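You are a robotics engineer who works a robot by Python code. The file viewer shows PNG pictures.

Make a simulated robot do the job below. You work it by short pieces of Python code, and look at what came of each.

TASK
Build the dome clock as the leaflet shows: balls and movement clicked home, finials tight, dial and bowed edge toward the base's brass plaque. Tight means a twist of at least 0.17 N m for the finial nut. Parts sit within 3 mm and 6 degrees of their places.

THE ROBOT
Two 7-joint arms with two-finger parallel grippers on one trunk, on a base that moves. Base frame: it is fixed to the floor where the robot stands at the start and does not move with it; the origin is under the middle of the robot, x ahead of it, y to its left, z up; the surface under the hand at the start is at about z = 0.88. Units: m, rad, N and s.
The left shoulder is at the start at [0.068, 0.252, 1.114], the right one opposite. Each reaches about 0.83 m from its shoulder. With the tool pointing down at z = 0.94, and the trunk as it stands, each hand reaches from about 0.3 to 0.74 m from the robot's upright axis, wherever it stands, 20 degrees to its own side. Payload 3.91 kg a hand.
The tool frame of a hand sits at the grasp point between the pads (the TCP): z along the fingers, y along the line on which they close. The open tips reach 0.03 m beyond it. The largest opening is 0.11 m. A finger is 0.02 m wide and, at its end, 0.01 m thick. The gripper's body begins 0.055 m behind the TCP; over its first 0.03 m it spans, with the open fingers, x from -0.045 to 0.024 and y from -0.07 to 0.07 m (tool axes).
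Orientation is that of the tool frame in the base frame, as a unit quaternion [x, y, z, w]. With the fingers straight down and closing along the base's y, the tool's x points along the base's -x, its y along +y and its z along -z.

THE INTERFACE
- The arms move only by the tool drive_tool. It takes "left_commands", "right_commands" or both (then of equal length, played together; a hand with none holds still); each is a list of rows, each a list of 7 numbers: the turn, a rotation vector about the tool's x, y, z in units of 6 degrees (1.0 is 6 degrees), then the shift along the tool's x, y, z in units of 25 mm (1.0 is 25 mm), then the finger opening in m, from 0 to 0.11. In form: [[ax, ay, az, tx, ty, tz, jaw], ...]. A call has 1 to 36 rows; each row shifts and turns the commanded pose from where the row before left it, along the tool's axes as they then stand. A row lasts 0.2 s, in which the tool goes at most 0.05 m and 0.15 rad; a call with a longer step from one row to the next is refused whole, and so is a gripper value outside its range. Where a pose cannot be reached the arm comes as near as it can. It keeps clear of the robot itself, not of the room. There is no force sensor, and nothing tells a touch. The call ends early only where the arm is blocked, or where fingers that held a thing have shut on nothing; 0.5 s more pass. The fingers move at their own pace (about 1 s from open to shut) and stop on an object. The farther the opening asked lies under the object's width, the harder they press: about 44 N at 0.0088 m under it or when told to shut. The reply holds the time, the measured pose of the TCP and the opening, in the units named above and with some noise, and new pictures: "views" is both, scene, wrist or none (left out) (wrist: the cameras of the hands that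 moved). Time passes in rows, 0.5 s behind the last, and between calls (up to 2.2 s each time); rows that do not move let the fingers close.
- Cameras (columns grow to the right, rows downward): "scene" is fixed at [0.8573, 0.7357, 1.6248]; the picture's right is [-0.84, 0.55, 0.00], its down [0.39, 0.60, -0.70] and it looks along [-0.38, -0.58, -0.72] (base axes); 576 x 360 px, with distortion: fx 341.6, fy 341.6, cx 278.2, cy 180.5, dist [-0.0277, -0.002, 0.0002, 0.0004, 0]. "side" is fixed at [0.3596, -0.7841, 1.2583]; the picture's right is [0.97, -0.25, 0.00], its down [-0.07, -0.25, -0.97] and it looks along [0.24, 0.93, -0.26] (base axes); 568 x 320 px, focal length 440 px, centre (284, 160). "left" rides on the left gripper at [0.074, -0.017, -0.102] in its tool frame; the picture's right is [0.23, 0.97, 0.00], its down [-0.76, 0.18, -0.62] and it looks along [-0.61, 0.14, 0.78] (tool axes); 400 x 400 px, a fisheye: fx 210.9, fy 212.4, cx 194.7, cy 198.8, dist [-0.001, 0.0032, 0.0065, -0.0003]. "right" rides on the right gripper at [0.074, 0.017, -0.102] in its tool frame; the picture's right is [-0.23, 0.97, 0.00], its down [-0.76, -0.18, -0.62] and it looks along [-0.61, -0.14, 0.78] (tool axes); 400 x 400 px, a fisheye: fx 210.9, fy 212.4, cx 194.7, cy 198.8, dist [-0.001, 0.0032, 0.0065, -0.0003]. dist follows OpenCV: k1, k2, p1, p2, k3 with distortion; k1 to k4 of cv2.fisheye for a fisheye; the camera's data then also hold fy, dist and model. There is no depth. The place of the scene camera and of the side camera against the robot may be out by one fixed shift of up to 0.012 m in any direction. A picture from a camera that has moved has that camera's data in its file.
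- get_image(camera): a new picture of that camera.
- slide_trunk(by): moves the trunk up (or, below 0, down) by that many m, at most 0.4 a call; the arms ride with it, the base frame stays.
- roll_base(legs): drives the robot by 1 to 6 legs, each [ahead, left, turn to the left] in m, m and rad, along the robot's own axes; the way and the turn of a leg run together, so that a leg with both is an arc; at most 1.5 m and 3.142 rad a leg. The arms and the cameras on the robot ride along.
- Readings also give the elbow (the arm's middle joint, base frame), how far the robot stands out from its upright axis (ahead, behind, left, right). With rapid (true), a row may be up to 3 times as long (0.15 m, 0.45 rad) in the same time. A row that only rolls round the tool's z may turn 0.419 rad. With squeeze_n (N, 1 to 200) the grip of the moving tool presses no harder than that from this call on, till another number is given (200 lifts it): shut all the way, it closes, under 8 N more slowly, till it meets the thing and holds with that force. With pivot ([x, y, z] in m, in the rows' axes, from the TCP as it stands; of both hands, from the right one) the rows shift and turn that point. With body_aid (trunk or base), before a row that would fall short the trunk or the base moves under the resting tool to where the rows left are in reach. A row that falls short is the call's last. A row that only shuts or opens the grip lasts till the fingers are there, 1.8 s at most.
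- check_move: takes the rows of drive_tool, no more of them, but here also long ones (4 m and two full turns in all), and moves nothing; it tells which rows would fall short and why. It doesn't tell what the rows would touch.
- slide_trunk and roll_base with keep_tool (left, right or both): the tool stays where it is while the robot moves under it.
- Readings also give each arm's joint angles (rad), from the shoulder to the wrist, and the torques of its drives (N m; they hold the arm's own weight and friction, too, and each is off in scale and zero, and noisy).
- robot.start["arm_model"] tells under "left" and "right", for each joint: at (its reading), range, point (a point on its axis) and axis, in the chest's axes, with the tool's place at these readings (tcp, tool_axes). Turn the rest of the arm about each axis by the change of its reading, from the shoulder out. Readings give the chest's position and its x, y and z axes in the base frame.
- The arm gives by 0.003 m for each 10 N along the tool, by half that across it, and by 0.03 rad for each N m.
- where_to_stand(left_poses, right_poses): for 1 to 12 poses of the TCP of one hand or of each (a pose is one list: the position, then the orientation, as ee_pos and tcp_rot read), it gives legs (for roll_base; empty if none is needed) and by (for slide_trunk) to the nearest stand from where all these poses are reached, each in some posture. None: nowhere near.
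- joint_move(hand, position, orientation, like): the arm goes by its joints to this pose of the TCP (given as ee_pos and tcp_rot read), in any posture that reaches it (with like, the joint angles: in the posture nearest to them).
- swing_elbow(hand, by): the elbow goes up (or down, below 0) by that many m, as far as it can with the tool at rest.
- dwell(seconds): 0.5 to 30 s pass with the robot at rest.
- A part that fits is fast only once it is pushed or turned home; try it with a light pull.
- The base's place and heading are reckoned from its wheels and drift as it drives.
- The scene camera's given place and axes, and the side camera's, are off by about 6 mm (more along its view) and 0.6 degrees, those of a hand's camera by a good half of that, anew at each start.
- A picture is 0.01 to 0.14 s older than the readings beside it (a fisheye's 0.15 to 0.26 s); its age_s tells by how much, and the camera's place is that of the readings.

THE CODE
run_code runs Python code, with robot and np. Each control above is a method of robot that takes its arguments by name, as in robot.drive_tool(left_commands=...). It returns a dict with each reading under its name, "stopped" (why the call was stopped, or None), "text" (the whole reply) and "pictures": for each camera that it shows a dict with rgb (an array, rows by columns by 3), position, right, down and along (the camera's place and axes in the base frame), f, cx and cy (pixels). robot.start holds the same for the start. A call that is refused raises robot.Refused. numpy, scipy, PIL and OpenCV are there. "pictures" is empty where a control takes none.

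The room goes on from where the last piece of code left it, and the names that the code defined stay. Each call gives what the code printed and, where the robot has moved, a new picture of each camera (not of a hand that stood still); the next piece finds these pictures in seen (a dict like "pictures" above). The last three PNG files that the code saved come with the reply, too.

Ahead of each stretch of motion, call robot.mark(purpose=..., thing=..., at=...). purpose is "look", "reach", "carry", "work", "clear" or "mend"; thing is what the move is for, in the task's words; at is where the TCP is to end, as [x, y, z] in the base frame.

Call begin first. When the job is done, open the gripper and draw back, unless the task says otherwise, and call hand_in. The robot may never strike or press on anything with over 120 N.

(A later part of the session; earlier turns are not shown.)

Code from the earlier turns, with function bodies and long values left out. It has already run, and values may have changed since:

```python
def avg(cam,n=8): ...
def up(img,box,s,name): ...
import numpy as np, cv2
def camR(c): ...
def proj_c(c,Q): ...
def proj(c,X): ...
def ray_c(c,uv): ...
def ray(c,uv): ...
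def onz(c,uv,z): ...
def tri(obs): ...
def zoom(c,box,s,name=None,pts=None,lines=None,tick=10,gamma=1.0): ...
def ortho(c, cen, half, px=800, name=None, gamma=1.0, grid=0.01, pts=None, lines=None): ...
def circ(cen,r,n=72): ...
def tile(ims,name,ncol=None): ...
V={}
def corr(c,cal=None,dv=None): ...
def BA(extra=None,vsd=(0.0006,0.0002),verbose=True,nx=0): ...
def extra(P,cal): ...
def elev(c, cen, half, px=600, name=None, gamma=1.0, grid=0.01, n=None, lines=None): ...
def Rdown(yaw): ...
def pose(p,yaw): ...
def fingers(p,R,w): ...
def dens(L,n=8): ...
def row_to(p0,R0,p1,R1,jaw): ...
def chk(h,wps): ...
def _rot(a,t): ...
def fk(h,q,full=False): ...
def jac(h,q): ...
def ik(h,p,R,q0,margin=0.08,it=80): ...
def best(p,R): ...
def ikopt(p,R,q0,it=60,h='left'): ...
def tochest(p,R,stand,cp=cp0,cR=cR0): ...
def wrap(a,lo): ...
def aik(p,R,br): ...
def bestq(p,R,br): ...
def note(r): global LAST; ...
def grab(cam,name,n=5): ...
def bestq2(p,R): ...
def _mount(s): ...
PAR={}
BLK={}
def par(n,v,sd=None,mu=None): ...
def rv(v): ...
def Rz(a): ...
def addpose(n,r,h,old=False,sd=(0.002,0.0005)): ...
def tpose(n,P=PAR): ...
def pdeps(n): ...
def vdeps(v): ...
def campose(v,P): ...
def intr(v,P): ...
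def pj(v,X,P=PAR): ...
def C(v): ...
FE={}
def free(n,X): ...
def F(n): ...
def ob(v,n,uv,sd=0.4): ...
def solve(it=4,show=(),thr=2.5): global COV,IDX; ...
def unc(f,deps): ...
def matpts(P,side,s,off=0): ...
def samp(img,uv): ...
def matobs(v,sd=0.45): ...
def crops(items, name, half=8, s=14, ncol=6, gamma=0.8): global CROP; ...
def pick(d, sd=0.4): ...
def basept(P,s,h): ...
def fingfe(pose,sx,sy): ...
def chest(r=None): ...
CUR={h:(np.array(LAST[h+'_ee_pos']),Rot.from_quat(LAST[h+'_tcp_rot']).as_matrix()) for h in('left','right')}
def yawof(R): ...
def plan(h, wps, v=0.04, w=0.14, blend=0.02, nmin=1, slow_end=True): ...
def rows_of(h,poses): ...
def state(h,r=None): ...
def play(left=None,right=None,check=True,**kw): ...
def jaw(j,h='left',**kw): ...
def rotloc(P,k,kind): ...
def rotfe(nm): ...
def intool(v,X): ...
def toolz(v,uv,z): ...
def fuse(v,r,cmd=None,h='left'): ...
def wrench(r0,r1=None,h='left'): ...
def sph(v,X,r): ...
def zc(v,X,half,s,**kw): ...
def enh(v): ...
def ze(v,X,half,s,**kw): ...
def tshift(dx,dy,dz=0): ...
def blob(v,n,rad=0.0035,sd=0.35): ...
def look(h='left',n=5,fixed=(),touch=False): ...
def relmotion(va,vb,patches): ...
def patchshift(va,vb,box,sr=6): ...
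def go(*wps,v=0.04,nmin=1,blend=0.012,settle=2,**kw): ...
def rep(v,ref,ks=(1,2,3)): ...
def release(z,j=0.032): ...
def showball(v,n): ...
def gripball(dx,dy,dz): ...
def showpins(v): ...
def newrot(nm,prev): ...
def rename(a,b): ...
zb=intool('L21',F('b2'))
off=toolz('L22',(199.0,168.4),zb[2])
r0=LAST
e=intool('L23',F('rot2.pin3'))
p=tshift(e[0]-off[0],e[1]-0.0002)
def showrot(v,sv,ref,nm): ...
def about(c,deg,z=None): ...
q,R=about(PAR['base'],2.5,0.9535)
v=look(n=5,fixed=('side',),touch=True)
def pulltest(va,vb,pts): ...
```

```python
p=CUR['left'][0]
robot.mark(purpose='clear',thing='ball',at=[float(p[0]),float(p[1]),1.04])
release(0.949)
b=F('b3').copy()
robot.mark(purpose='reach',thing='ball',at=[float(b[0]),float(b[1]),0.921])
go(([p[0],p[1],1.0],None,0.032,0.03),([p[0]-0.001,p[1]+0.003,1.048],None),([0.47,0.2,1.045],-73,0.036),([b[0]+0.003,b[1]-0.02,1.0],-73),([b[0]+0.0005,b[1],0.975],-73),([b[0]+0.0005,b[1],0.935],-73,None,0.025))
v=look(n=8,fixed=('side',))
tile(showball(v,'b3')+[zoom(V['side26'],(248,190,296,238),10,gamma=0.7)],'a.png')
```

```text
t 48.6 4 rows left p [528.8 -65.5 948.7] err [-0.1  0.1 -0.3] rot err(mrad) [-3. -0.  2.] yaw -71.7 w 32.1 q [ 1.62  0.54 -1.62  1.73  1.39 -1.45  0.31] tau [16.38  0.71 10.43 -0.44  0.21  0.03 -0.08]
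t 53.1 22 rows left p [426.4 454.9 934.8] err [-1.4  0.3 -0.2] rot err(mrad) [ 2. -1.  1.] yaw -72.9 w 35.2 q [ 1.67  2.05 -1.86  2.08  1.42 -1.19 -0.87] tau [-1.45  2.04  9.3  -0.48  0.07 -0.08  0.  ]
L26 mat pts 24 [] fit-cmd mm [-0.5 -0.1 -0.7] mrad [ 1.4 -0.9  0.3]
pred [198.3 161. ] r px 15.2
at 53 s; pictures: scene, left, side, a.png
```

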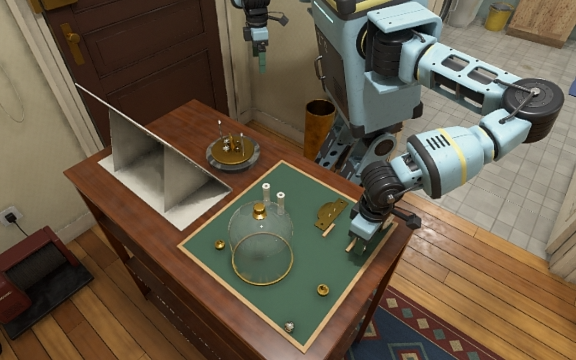

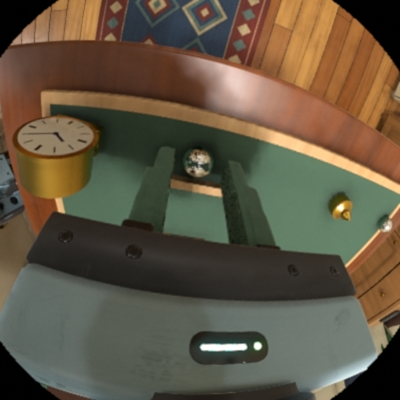

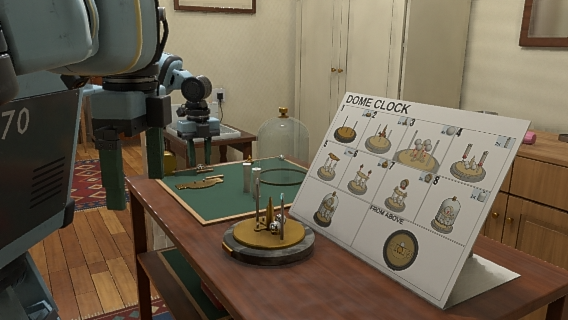

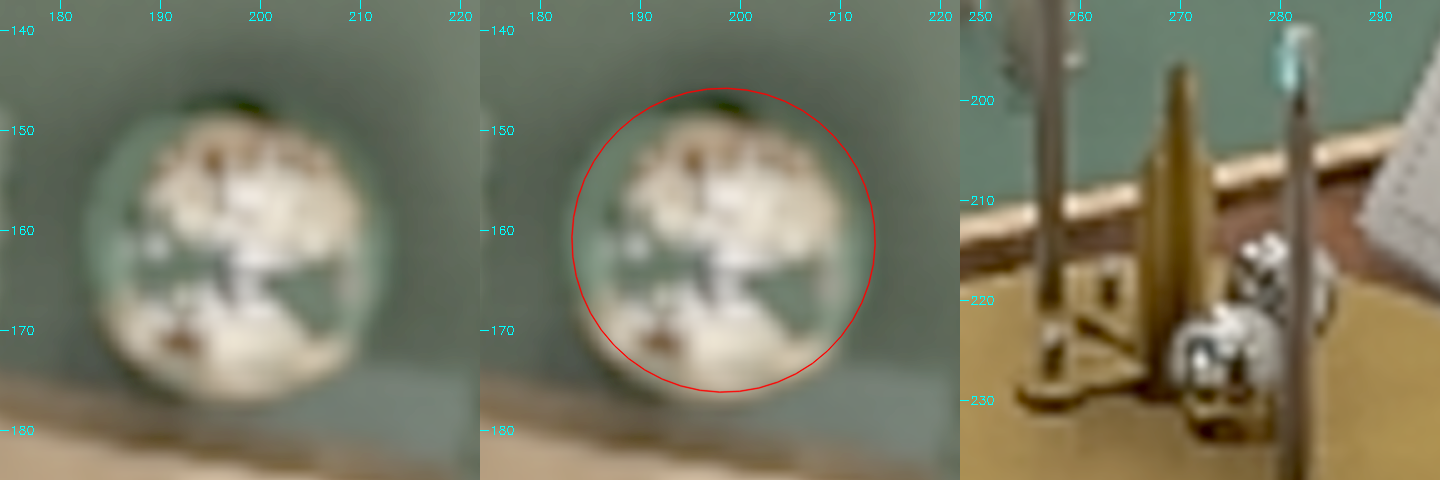

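```python
ob('L26','b3',(197.6,162.2),0.3); solve(2); e=intool('L26',F('b3')); print(e)
gripball(e[0],e[1]-0.0002,e[2]-0.023)
vg=look(n=4)
t=F('rot1.pin1'); p=CUR['left'][0]
robot.mark(purpose='carry',thing='ball',at=[float(t[0]),float(t[1]),0.949])
go(([p[0],p[1],0.97],-73),([p[0]+0.008,p[1]-0.06,1.02],-73),([0.495,0.08,1.05],-74),([t[0]-0.002,t[1]+0.006,1.05],-74.3),([t[0],t[1],1.025],-74.3),([t[0],t[1],0.992],-74.3,None,0.02))
v=look(n=8,fixed=('side',))
tile([showpins(v)],'b.png')
newrot('rot3','rot1')
crops([(v,n) for n in['rot3.pin1','rot3.pin2','pLt','pLf','rot3.tip0']],'a.png',half=9,s=12,ncol=7)
```

```text
[-0.0006 -0.0003  0.0357]
t 54.9 5 rows left p [425.9 452.4 921.9] err [-1.5 -1.5 -0.4] rot err(mrad) [ 2. -1. -0.] yaw -73.0 w 20.8 q [ 1.66  2.03 -1.89  2.08  1.4  -1.14 -0.85] tau [-1.01  1.86  8.83 -0.72  0.12  0.03 -0.05]
L27 mat pts 21 [] fit-cmd mm [-1.2 -0.7 -0.5] mrad [ 0.9  0.1 -0.8]
t 58.8 19 rows left p [515.9 -17.2 991.7] err [ 0.2  0.2 -0.3] rot err(mrad) [ 0.  0. -3.] yaw -74.5 w 20.8 q [ 1.69  0.69 -1.59  1.92  1.45 -1.51  0.28] tau [15.36  0.76 10.4  -0.42  0.2   0.03 -0.04]
L28 mat pts 11 [] fit-cmd mm [-0.1  0.1 -0.3] mrad [-0.1  0.4 -1.8]
at 59 s; pictures: scene, left, side, b.png, a.png
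```

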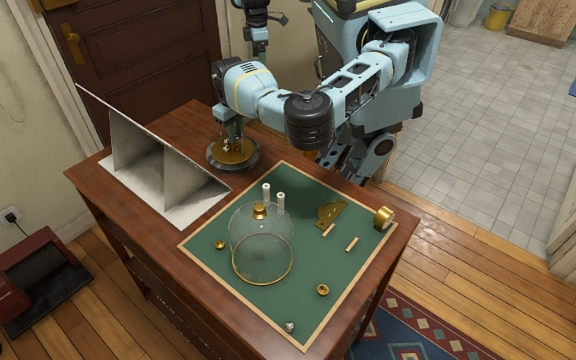

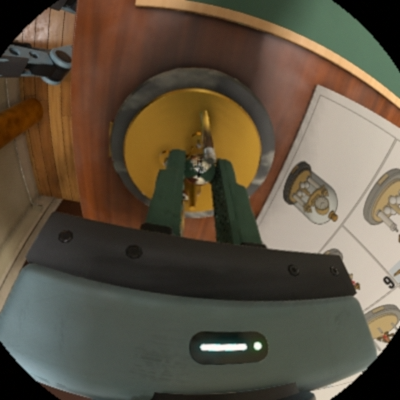

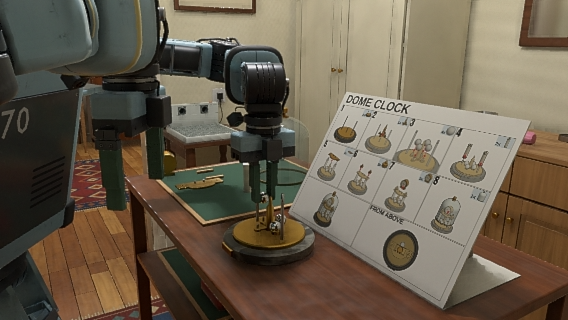

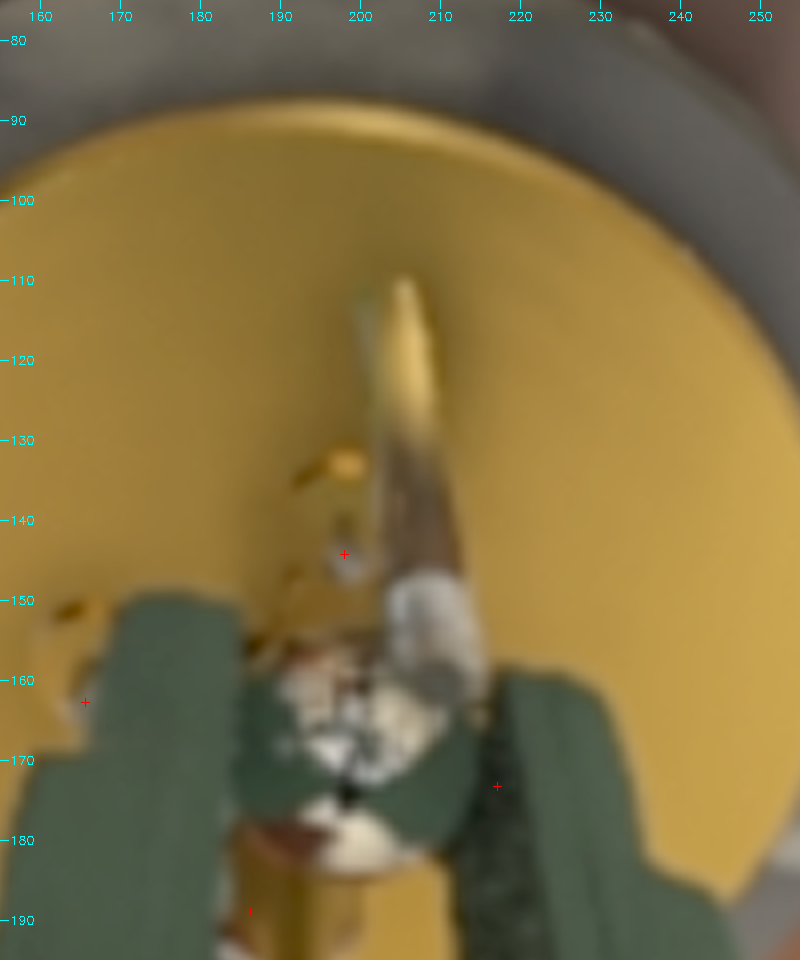

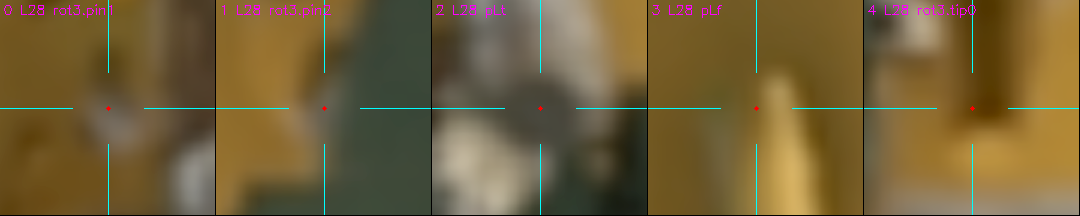

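```python
pick({0:(114,117,.35),1:(322,112,.9),2:(540,115,.4),4:(985,153,.6)})
ob('side26','rot3.tip0',(269.9,196.6),0.5)
solve(3,show=['rot3','dv_L28'])
zb=intool('L27',F('b3')); off=toolz('L28',(199.0,168.7),zb[2]); e=intool('L28',F('rot3.pin1')); print(zb,off,e,np.degrees(PAR['rot3'][3]-PAR['base'][3]))
go((tshift(e[0]-off[0],e[1]-0.0002,e[2]-0.0348),None),v=0.014)
v=look(n=6,fixed=('side',)); r0=LAST
crops([(v,n) for n in['pLt','pLf']],'a.png',half=12,s=12,ncol=7)
```

```text
rot3 [521.9 -40.4 916.5 259.   34.6  32.3] +- [ 0.4  0.4  1.4 17.7 11.8  9.5]
dv_L28 [-0.2 -0.  -0.2 -0.1  0.  -0.2] +- [1.1 1.2 1.  0.2 0.2 0.3]
[0.0004 0.0011 0.0232] [0.0013 0.     0.0232] [-0.0003  0.0005  0.0652] -1.1913449505467568
t 60.1 6 rows left p [515.6 -18.6 962.4] err [-0.8  0.3  0.8] rot err(mrad) [ 0.  0. -3.] yaw -74.5 w 20.8 q [ 1.64  0.68 -1.62  1.9   1.4  -1.47  0.28] tau [14.92  0.48 10.42 -0.29  0.14 -0.02 -0.05]
L29 mat pts 8 [] fit-cmd mm [-0.4  0.4  0.1] mrad [ 0.5  0.3 -1.3]
at 60 s; pictures: scene, left, side, a.png
```

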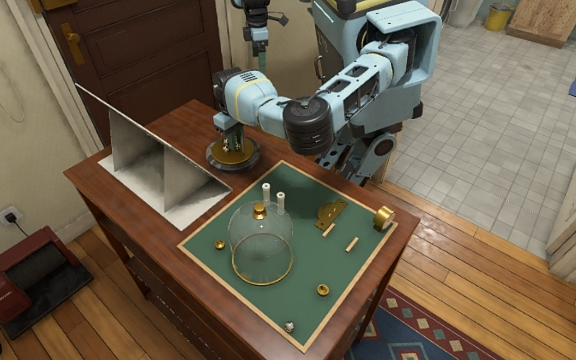

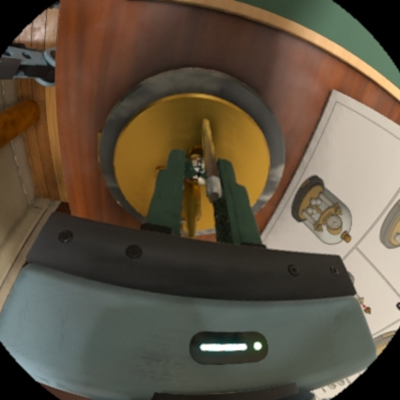

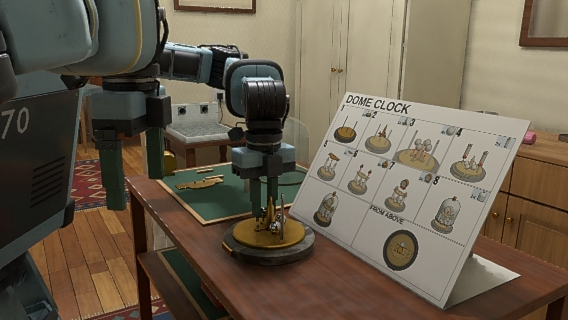

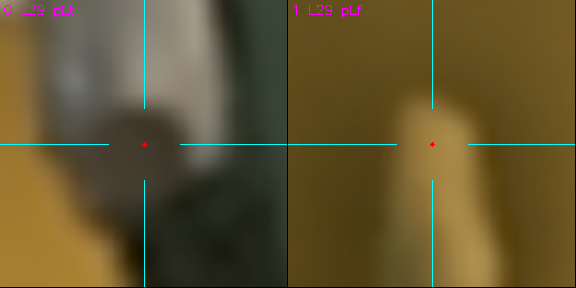

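```python
pick({0:(139,153,.6)})
solve(2); e=intool('L29',F('rot3.pin1')); print(e,off)
p=tshift(e[0]-off[0],e[1]-0.0002); print(p)
robot.mark(purpose='work',thing='ball',at=[float(p[0]),float(p[1]),0.948])
go(([p[0],p[1],0.9598],None,None,0.002),([p[0],p[1],0.9435],None,None,0.004),blend=0.001,settle=1)
print('F',wrench(r0))
va=look(n=5,fixed=('side',),touch=True); z=tpose(va)[0][2]; print(tpose(va)[0],'ball shift',patchshift('L29',va,(186,158,204,184)))
if z<0.9505:
    go(([p[0],p[1],0.9535],None,None,0.004),blend=0.001,settle=1); print('F',wrench(r0))
    vb=look(n=5,fixed=('side',),touch=True)
    print('side: ball2',patchshift('side30','side31',(267,220,280,234)),'front pad',patchshift('side30','side31',(252,223,262,234)))
    showrot(vb,'side31','side30','rot3')
else: showrot(va,'side30','side29','rot3')
```

```text
[0.0009 0.0002 0.0352] [0.0013 0.     0.0232]
[ 0.5165 -0.0193  0.9616]
t 61.8 8 rows left p [514.6 -18.  950. ] err [-1.9  1.3  6.5] rot err(mrad) [ 3. -2. -0.] yaw -74.3 w 20.8 q [ 1.61  0.68 -1.62  1.88  1.38 -1.46  0.28] tau [10.45 -0.33  6.25 -0.67 -0.34  1.82 -0.03]
F [  2.4  -9.2 -18.4]
L30 mat pts 7 [] fit-cmd mm [-1.2  1.3  6.3] mrad [ 2.7 -1.4 -1.4]
[ 0.5154 -0.018   0.9498] ball shift (array([0.25, 0.05]), 0.916)
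t 62.9 5 rows left p [515.5 -18.7 951.7] err [-1.   0.6 -1.8] rot err(mrad) [ 2. -1. -3.] yaw -74.5 w 20.8 q [ 1.62  0.68 -1.62  1.89  1.38 -1.46  0.28] tau [16.99 -0.32 12.45 -0.25  0.06  0.83 -0.09]
F [ 0.6 -4.3  3.3]
L31 mat pts 7 [] fit-cmd mm [-1.6  0.5 -1.8] mrad [ 3.2  0.9 -2.3]
side: ball2 (array([0.  , 0.85]), 0.788) front pad (array([ 0.1, -0.6]), 0.751)
at 63 s; pictures: scene, left, side, a.png
```

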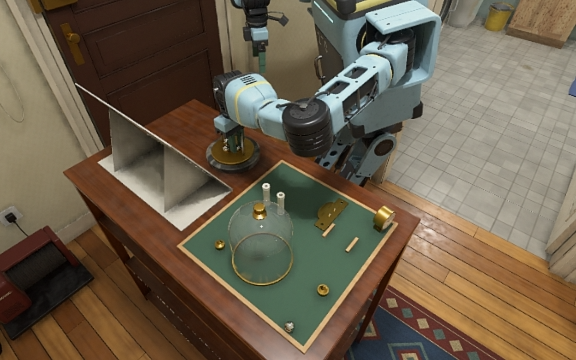

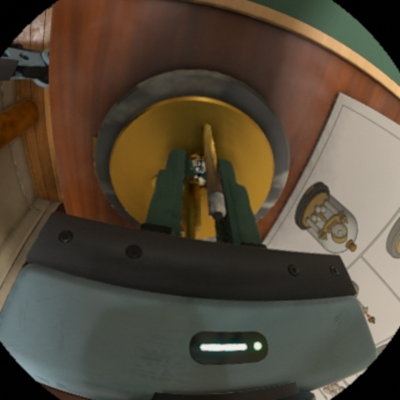

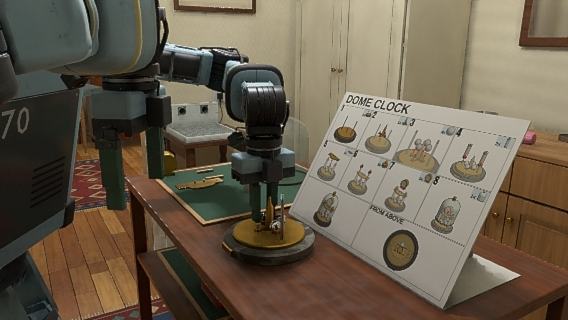

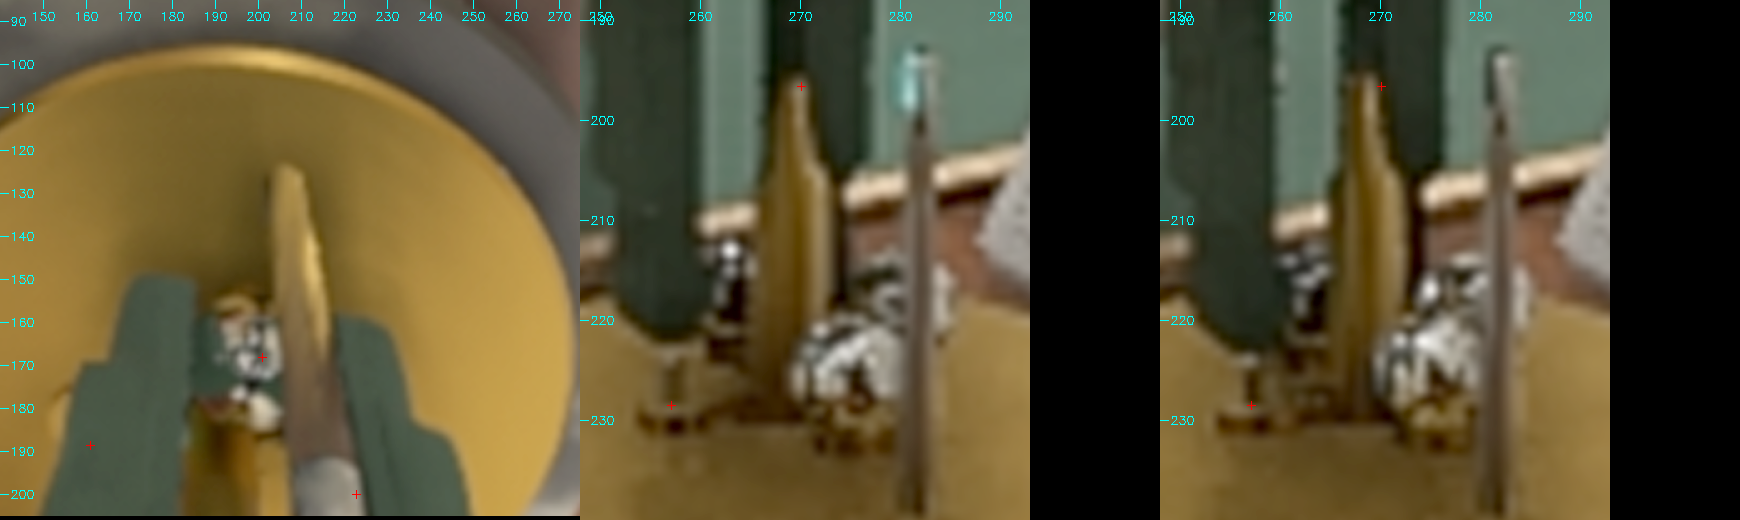

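```python
go(([0.5150,-0.0180,0.9545],None,None,0.002),blend=0.001,settle=2); print('F',wrench(r0))
vc=look(n=5,fixed=('side',),touch=True)
print('side: ball2',patchshift('side31','side32',(267,220,280,234)),'front pad',patchshift('side31','side32',(252,224,262,234)),'tip',patchshift('side31','side32',(265,192,274,208)))
showrot(vc,'side32','side29','rot3')
```

```text
t 64.0 5 rows left p [516.  -17.3 954.9] err [1.  0.7 0.4] rot err(mrad) [ 3.  0. -0.] yaw -74.3 w 20.8 q [ 1.62  0.68 -1.62  1.9   1.38 -1.46  0.28] tau [15.4   0.59 10.48 -0.03  0.27  0.07 -0.05]
F [-0.6 -0.4  0.6]
L32 mat pts 7 [] fit-cmd mm [ 0.3 -0.1  0.1] mrad [ 1.4  0.7 -1.3]
side: ball2 (array([-0.4, -1.6]), 0.736) front pad (array([-0.2 , -1.35]), 0.889) tip (array([-0.45, -1.5 ]), 0.88)
at 64 s; pictures: scene, side, a.png
```

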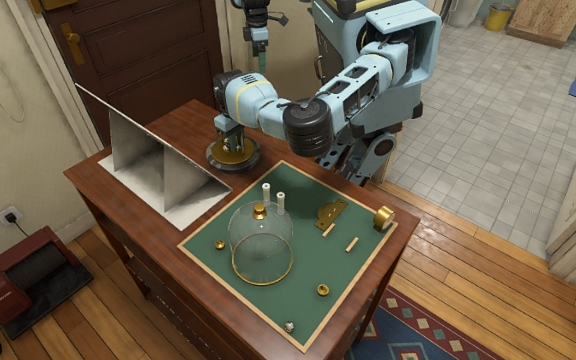

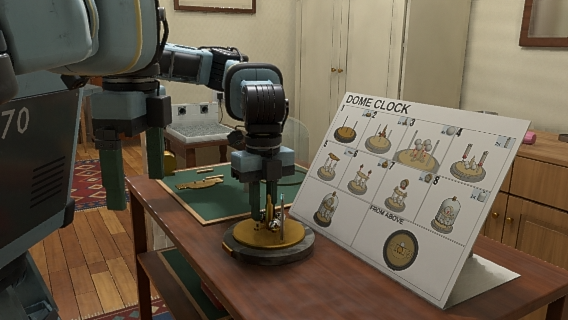

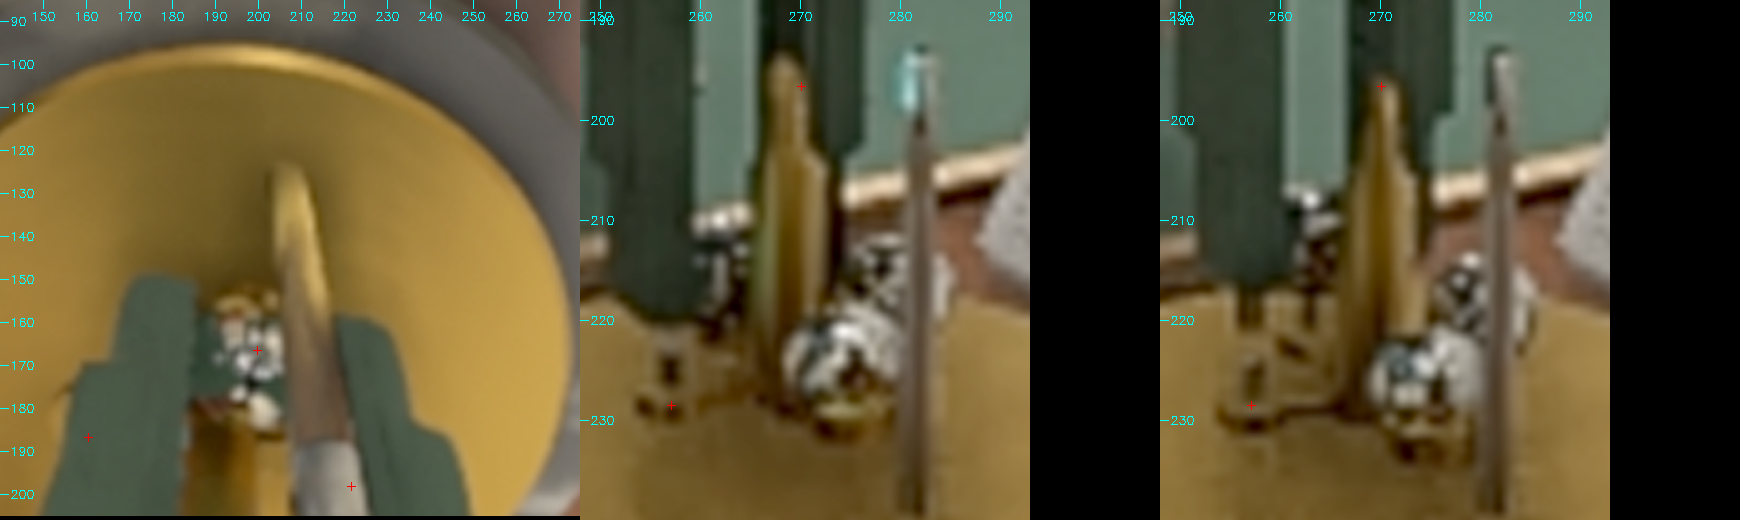

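```python
go(([0.5152,-0.0178,0.9432],None,None,0.004),blend=0.001,settle=1); print('F',wrench(r0))
vd=look(n=5,fixed=('side',),touch=True); print(tpose(vd)[0])
for a in('L30','L31','L32'): print(a,'->',vd,'pad',patchshift(a,vd,(186,146,204,160)),'stem',patchshift(a,vd,(184,190,206,236)),'side pad',patchshift(a,vd,(146,170,157,196)))
tile([zoom(V[a],(145,140,225,245),5,gamma=0.6) for a in('L30','L31','L32',vd)],'a.png')
```

```text
t 65.1 5 rows left p [516.1 -17.3 948.4] err [0.9 0.5 5.2] rot err(mrad) [-2. -3. -2.] yaw -74.4 w 20.8 q [ 1.63  0.68 -1.64  1.9   1.38 -1.44  0.28] tau [ 9.87  0.39  5.59 -0.3   0.39  0.6  -0.04]
F [ -1.2  -2.9 -15.3]
L33 mat pts 7 [] fit-cmd mm [-0.2  0.2  6.1] mrad [-1.9 -3.4 -1.6]
[ 0.515  -0.0176  0.9493]
L30 -> L33 pad (array([ 0.25, -0.1 ]), 0.941) stem (array([0.15, 0.25]), 0.992) side pad (array([-0.1,  0.4]), 0.977)
L31 -> L33 pad (array([ 0.1, -0.2]), 0.88) stem (array([1.  , 0.15]), 0.985) side pad (array([-0.5 ,  1.95]), 0.944)
L32 -> L33 pad (array([ 0.25, -0.25]), 0.916) stem (array([1.3 , 0.15]), 0.986) side pad (array([-0.35,  1.65]), 0.973)
at 65 s; pictures: scene, left, side, a.png
```

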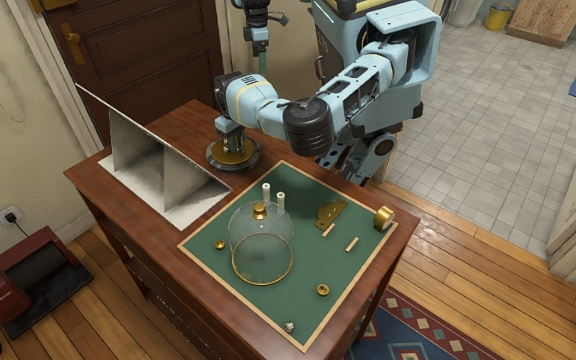

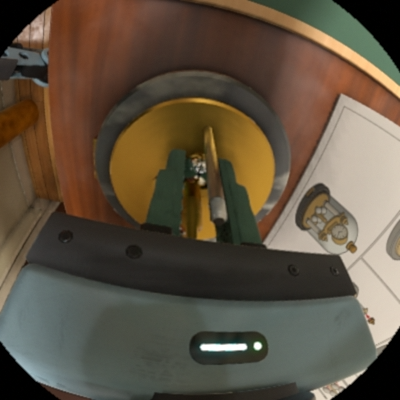

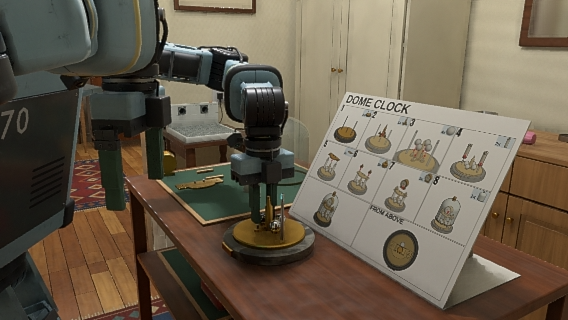

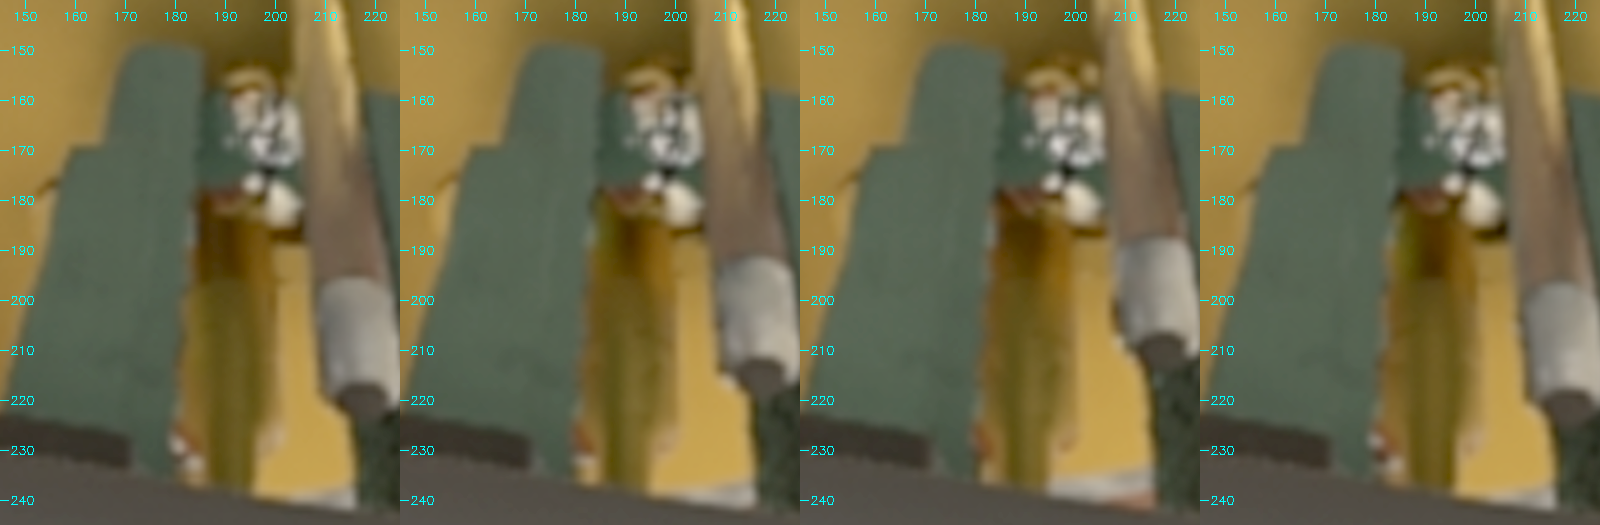

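```python
go(([0.5152,-0.0177,0.9535],None,None,0.003),blend=0.001,settle=1); print('F',wrench(r0))
ve=look(n=5,fixed=('side',),touch=True); print(tpose(ve)[0])
for a in('L33',): print(a,'->',ve,'pad',patchshift(a,ve,(186,146,204,160)),'stem',patchshift(a,ve,(184,190,206,236)),'side pad',patchshift(a,ve,(146,170,157,196)))
print('side: ball2',patchshift('side33','side34',(267,220,280,234)),'front pad',patchshift('side33','side34',(252,224,262,234)),'tip',patchshift('side33','side34',(265,192,274,208)))
tile([zoom(V[a],(145,140,225,245),5,gamma=0.6) for a in('L33',ve)]+[zoom(V[s],(248,188,288,240),10,gamma=0.7) for s in('side33','side34')],'a.png')
```

```text
t 66.5 6 rows left p [515.6 -18.  954.3] err [ 0.4 -0.3  0.8] rot err(mrad) [ 2. -1. -3.] yaw -74.5 w 20.8 q [ 1.64  0.68 -1.63  1.9   1.39 -1.45  0.28] tau [15.97  0.72 10.97 -0.03  0.23  0.16 -0.07]
F [-0.4 -0.8  1.7]
L34 mat pts 7 [] fit-cmd mm [-0.  -0.5  0.2] mrad [ 1.7 -0.  -2.5]
[ 0.5152 -0.0182  0.9537]
L33 -> L34 pad (array([-0.15,  0.35]), 0.938) stem (array([0.15, 0.3 ]), 0.989) side pad (array([-0.05,  0.15]), 0.99)
side: ball2 (array([ 0., -1.]), 0.859) front pad (array([-0.1 , -1.25]), 0.852) tip (array([ 0.05, -1.45]), 0.88)
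at 67 s; pictures: scene, left, side, a.png
```

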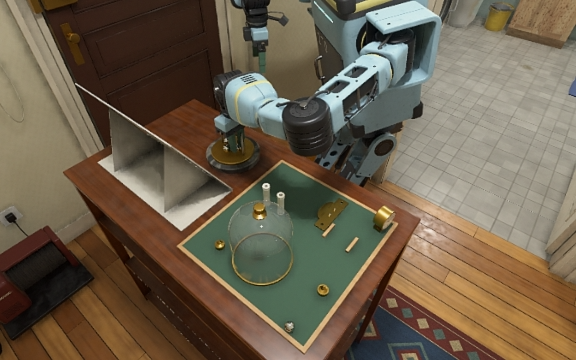

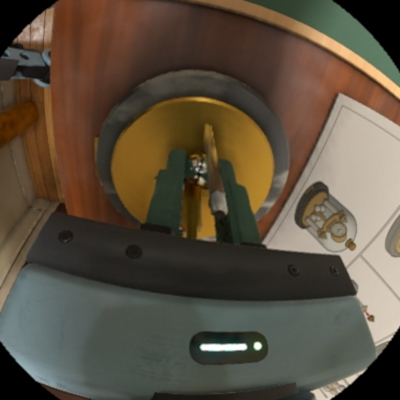

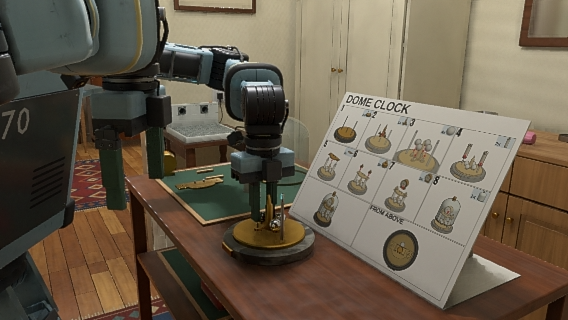

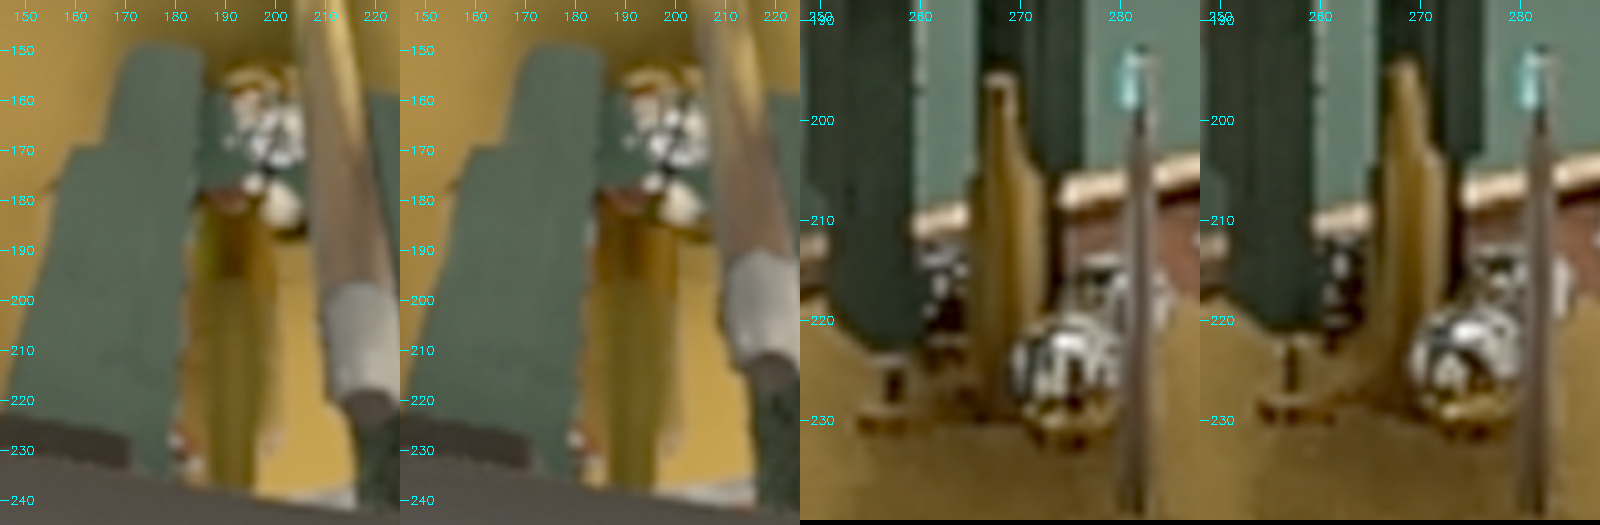

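```python
p=CUR['left'][0]
robot.mark(purpose='clear',thing='ball',at=[float(p[0]),float(p[1]),1.04])
release(0.9495)
b=F('b4').copy(); print(b)
robot.mark(purpose='reach',thing='ball',at=[float(b[0]),float(b[1]),0.921])
go(([p[0],p[1],1.0],None,0.032,0.03),([p[0],p[1]+0.003,1.05],None),([0.495,0.36,1.055],-74,0.036),([0.56,0.48,1.045],-74),([b[0]-0.01,b[1],1.01],-74),([b[0],b[1],0.975],-74),([b[0],b[1],0.935],-74,None,0.025),blend=0.02)
v=look(n=8,fixed=('side',))
tile(showball(v,'b4')+[zoom(V['side35'],(248,190,296,238),10,gamma=0.7)],'a.png')
```

```text
t 67.6 4 rows left p [514.8 -17.2 950.3] err [-0.4  0.5  0.8] rot err(mrad) [ 2. -1. -3.] yaw -74.5 w 31.8 q [ 1.63  0.68 -1.64  1.89  1.38 -1.44  0.28] tau [14.8   0.61  9.97 -0.05  0.11  0.02 -0.04]
[0.6843 0.5152 0.8984]
t 72.7 25 rows left p [682.6 515.9 935.9] err [-1.7  0.7  0.9] rot err(mrad) [-3. -0.  0.] yaw -74.0 w 34.8 q [ 1.51  1.26 -1.56  0.81  1.7  -1.31 -1.41] tau [10.71  4.7   6.88 -1.78  0.    0.1   0.01]
L35 mat pts 15 [] fit-cmd mm [-1.6  0.3 -0.1] mrad [-0.9 -0.  -0.3]
pred [200.8 162.4] r px 15.1
at 73 s; pictures: scene, left, side, a.png
```

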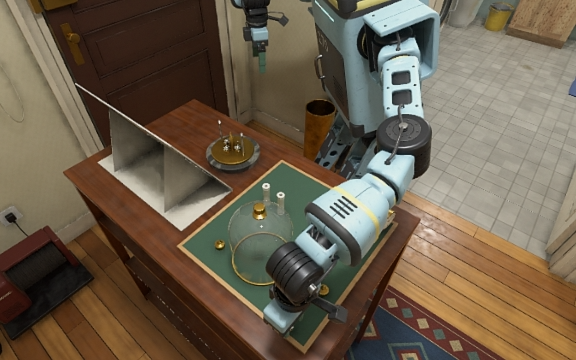

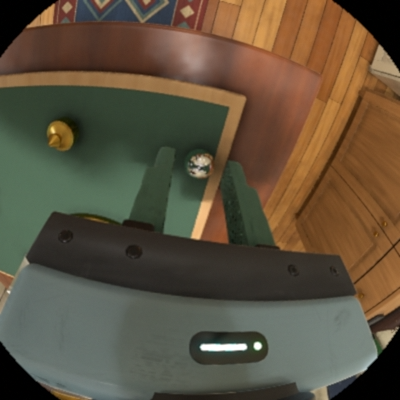

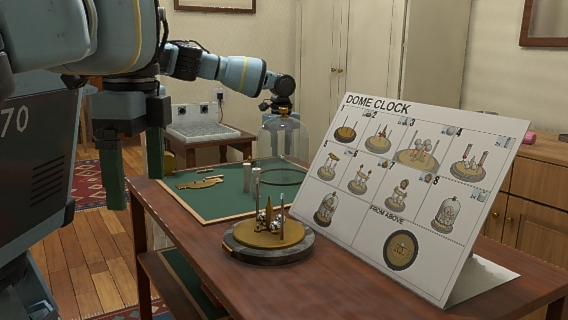

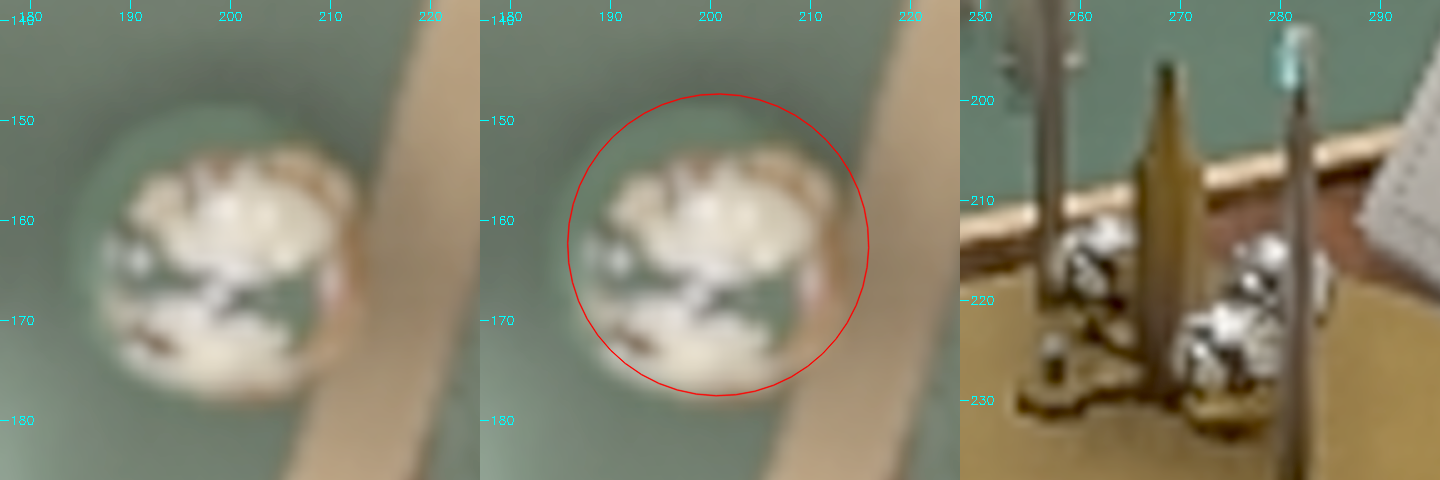

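```python
ob('L35','b4',(199.2,163.2),0.3); solve(2); e=intool('L35',F('b4')); print(e)
gripball(e[0],e[1]-0.0002,e[2]-0.023)
vg=look(n=4)
t=F('rot1.pin2'); p=CUR['left'][0]
robot.mark(purpose='carry',thing='ball',at=[float(t[0]),float(t[1]),0.949])
go(([p[0],p[1],0.97],-74),([p[0]-0.02,p[1],1.01],-74),([0.56,0.48,1.045],-58),([0.495,0.36,1.055],-38),([t[0]-0.012,t[1]+0.006,1.048],15.3),([t[0],t[1],1.02],15.3),([t[0],t[1],0.988],15.3,None,0.02),blend=0.02)
v=look(n=8,fixed=('side',))
tile([showpins(v)],'b.png')
newrot('rot4','rot1')
crops([(v,n) for n in['rot4.pin2','pLt','pRt','pLf','pRf','rot4.tip0']],'a.png',half=9,s=12,ncol=7)
```

```text
[-0.0016  0.0011  0.0364]
t 74.5 5 rows left p [684.6 514.  922. ] err [-1.   0.1  0.4] rot err(mrad) [-3. -0.  0.] yaw -74.0 w 20.1 q [ 1.47  1.23 -1.56  0.78  1.71 -1.29 -1.42] tau [10.7   4.99  6.49 -1.85  0.05  0.07  0.01]
L36 mat pts 13 [] fit-cmd mm [-1.1  0.4 -0.3] mrad [-1.   0.4 -0.1]
t 79.6 25 rows left p [498.8 -46.4 988.4] err [-0.   0.7  0.4] rot err(mrad) [-1. -4.  2.] yaw 15.4 w 20.1 q [ 1.69  0.6  -1.61  1.91  1.44 -1.51  1.93] tau [15.64  0.8  10.43 -0.42  0.19  0.04 -0.07]
L37 mat pts 17 ['hF', 'c2'] fit-cmd mm [-0.9  0.1  0.1] mrad [-0.8 -2.2  2. ]
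at 80 s; pictures: scene, left, side, b.png, a.png
```

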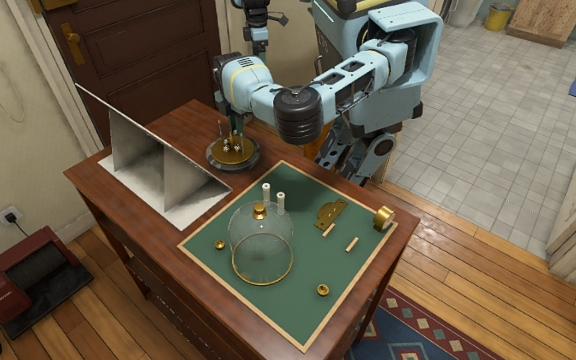

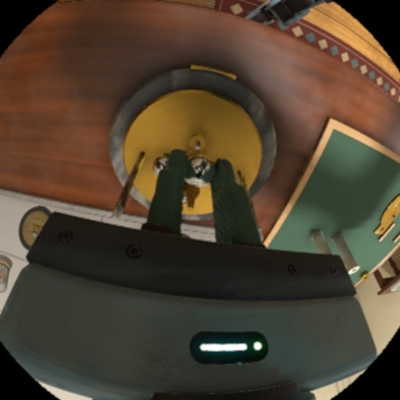

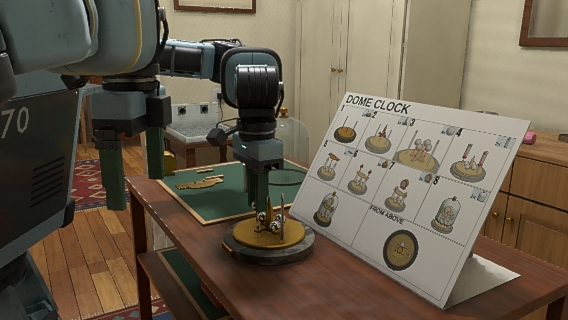

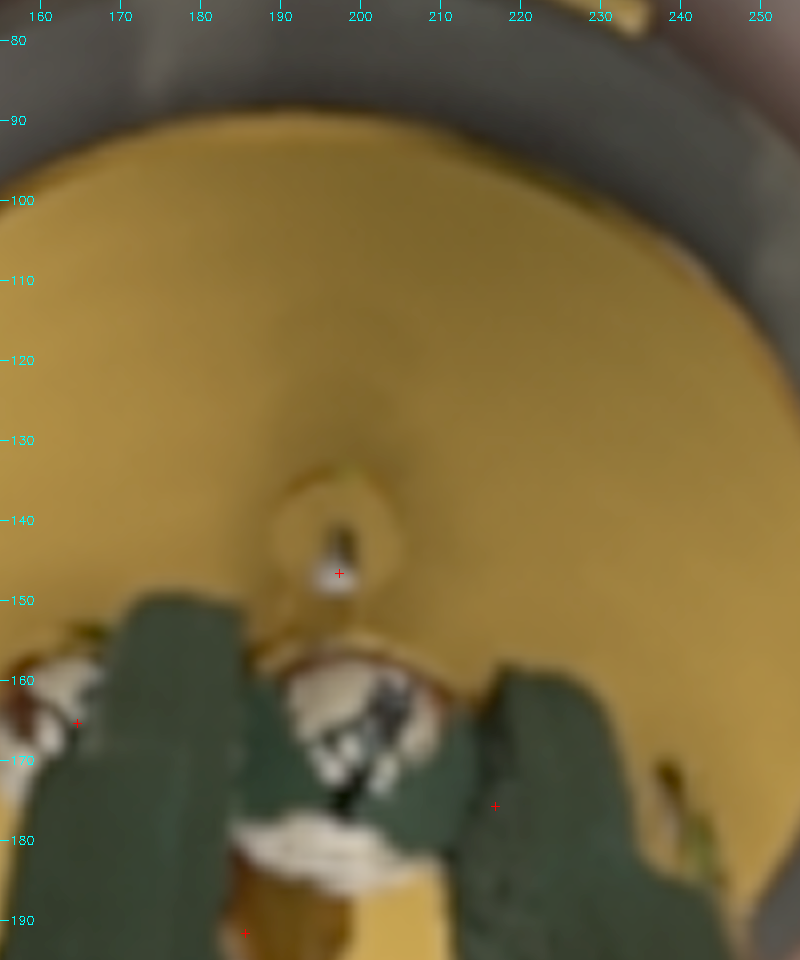

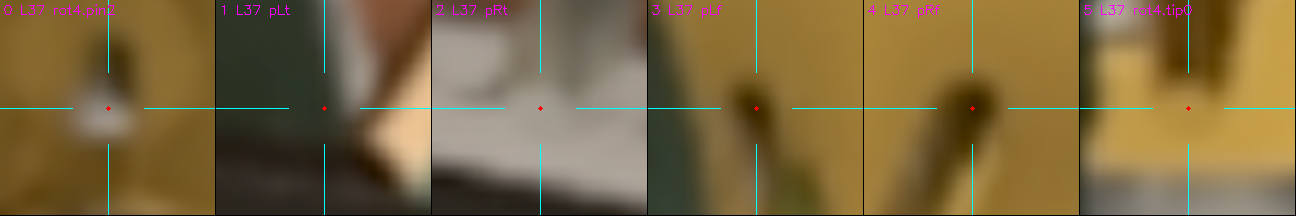

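```python
pick({0:(104,115,.35),3:(754,106,.6),4:(969,106,.6),5:(1189,108,.5)})
ob('side35','rot4.tip0',(268.7,196.6),0.5); ob('side35','rot4.pin2',(257.3,224.4),0.5)
solve(3,show=['rot4','dv_L37','base'])
zb=intool('L36',F('b4')); off=toolz('L37',(198.7,170.3),zb[2]); e=intool('L37',F('rot4.pin2')); print(zb,off,e,np.degrees(PAR['rot4'][3]-PAR['base'][3]))
go((tshift(e[0]-off[0]+0.0004,e[1]-0.0002,e[2]-0.0348),None),v=0.014)
v=look(n=6,fixed=('side',)); r0=LAST
print(intool(v,F('rot4.pin2')))
crops([(v,n) for n in['pLf','pRf','rot4.tip0']],'a.png',half=10,s=12,ncol=7)
```

```text
rot4 [522.1 -40.4 916.6 285.3   3.5  -2.4] +- [ 0.4  0.4  1.4 19.9  9.7 10.2]
dv_L37 [ 0.   0.2  1.  -0.6  0.1 -0. ] +- [1.  1.1 0.9 0.2 0.3 0.3]
base [521.9 -40.4 910.1 279.   48.   87.5  22.2] +- [0.2 0.2 1.3 1.9 0.1 0.3 0.5]
[-0.0001 -0.0002  0.0228] [0.0003 0.     0.0228] [-0.0009 -0.0004  0.0626] 0.3592961810912729
t 80.7 5 rows left p [498.8 -47.4 959.2] err [-1.   0.1 -1. ] rot err(mrad) [-1. -4.  2.] yaw 15.4 w 20.1 q [ 1.64  0.6  -1.63  1.88  1.39 -1.47  1.92] tau [15.11  0.31 10.23 -0.06  0.2   0.   -0.02]
L38 mat pts 13 ['hF'] fit-cmd mm [-0.8 -0.1 -0.3] mrad [-0.8 -2.2  1.2]
[-0.0001  0.0004  0.0345]
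at 81 s; pictures: scene, left, side, a.png
```

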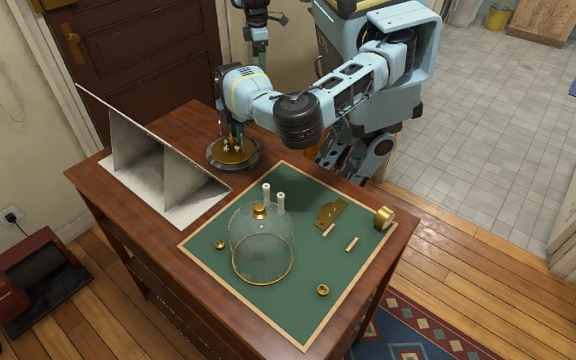

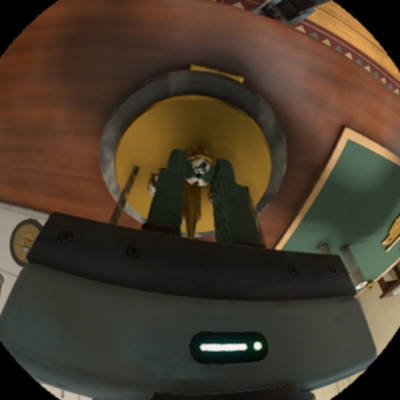

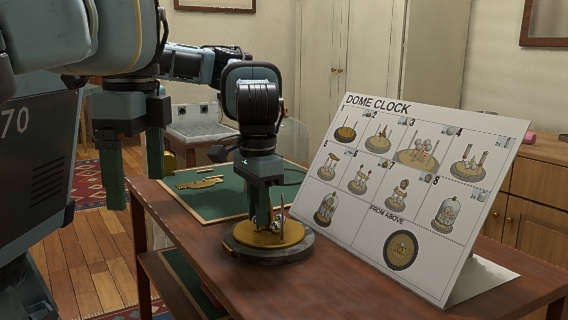

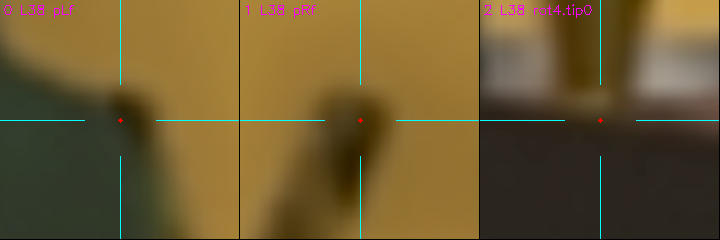

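```python
p=CUR['left'][0].copy()
robot.mark(purpose='work',thing='ball',at=[float(p[0]),float(p[1]),0.948])
go(([p[0],p[1],0.9432],None,None,0.004),blend=0.001,settle=1)
print('F',wrench(r0))
va=look(n=5,fixed=('side',),touch=True); z=tpose(va)[0][2]; print(tpose(va)[0],'ball shift',patchshift('L38',va,(186,158,210,184)))
if z<0.9503:
    go(([p[0],p[1],0.953],None,None,0.004),blend=0.001,settle=1); print('F',wrench(r0))
    vb=look(n=5,fixed=('side',),touch=True)
    print('hand: side ball',patchshift(va,vb,(143,176,155,206)),'stem',patchshift(va,vb,(184,192,206,236)))
    print('side: ball2',patchshift('side39','side40',(271,218,280,234)),'ball1',patchshift('side39','side40',(275,210,288,222)))
    tile([zoom(V[a],(135,140,225,245),5,gamma=0.6) for a in(va,vb)]+[zoom(V[s],(253,188,290,240),10,gamma=0.7) for s in('side39','side40')],'a.png')
else: showrot(va,'side39','side38','rot4')
```

```text
t 82.2 7 rows left p [498.2 -48.1 949.5] err [-1.6 -0.6  6.3] rot err(mrad) [-1. -6.  2.] yaw 15.4 w 20.1 q [ 1.62  0.59 -1.64  1.88  1.37 -1.45  1.92] tau [10.48  0.95  5.25 -1.23 -0.29  0.22 -0.04]
F [  2.4  -1.3 -16. ]
L39 mat pts 11 ['hF'] fit-cmd mm [-1.7 -0.4  6.6] mrad [-1.8 -6.2  1.7]
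[ 0.4982 -0.0479  0.9498] ball shift (array([0.05, 0.1 ]), 0.927)
t 83.3 5 rows left p [499.3 -47.3 952.7] err [-0.5  0.2 -0.3] rot err(mrad) [-2. -2.  2.] yaw 15.4 w 20.1 q [ 1.62  0.6  -1.63  1.88  1.38 -1.46  1.92] tau [15.52  0.84 10.71 -0.64 -0.1   0.08 -0.09]
F [ 1.6 -0.5  0.3]
L40 mat pts 12 ['hF'] fit-cmd mm [-0.9 -0.3 -1.6] mrad [-1.8 -2.4  1.8]
hand: side ball (array([ 0.3, -0.7]), 0.971) stem (array([-0.5 ,  1.05]), 0.966)
side: ball2 (array([ 0.2, -0.1]), 0.68) ball1 (array([ 0.05, -0.05]), 0.715)
at 83 s; pictures: scene, left, side, a.png
```

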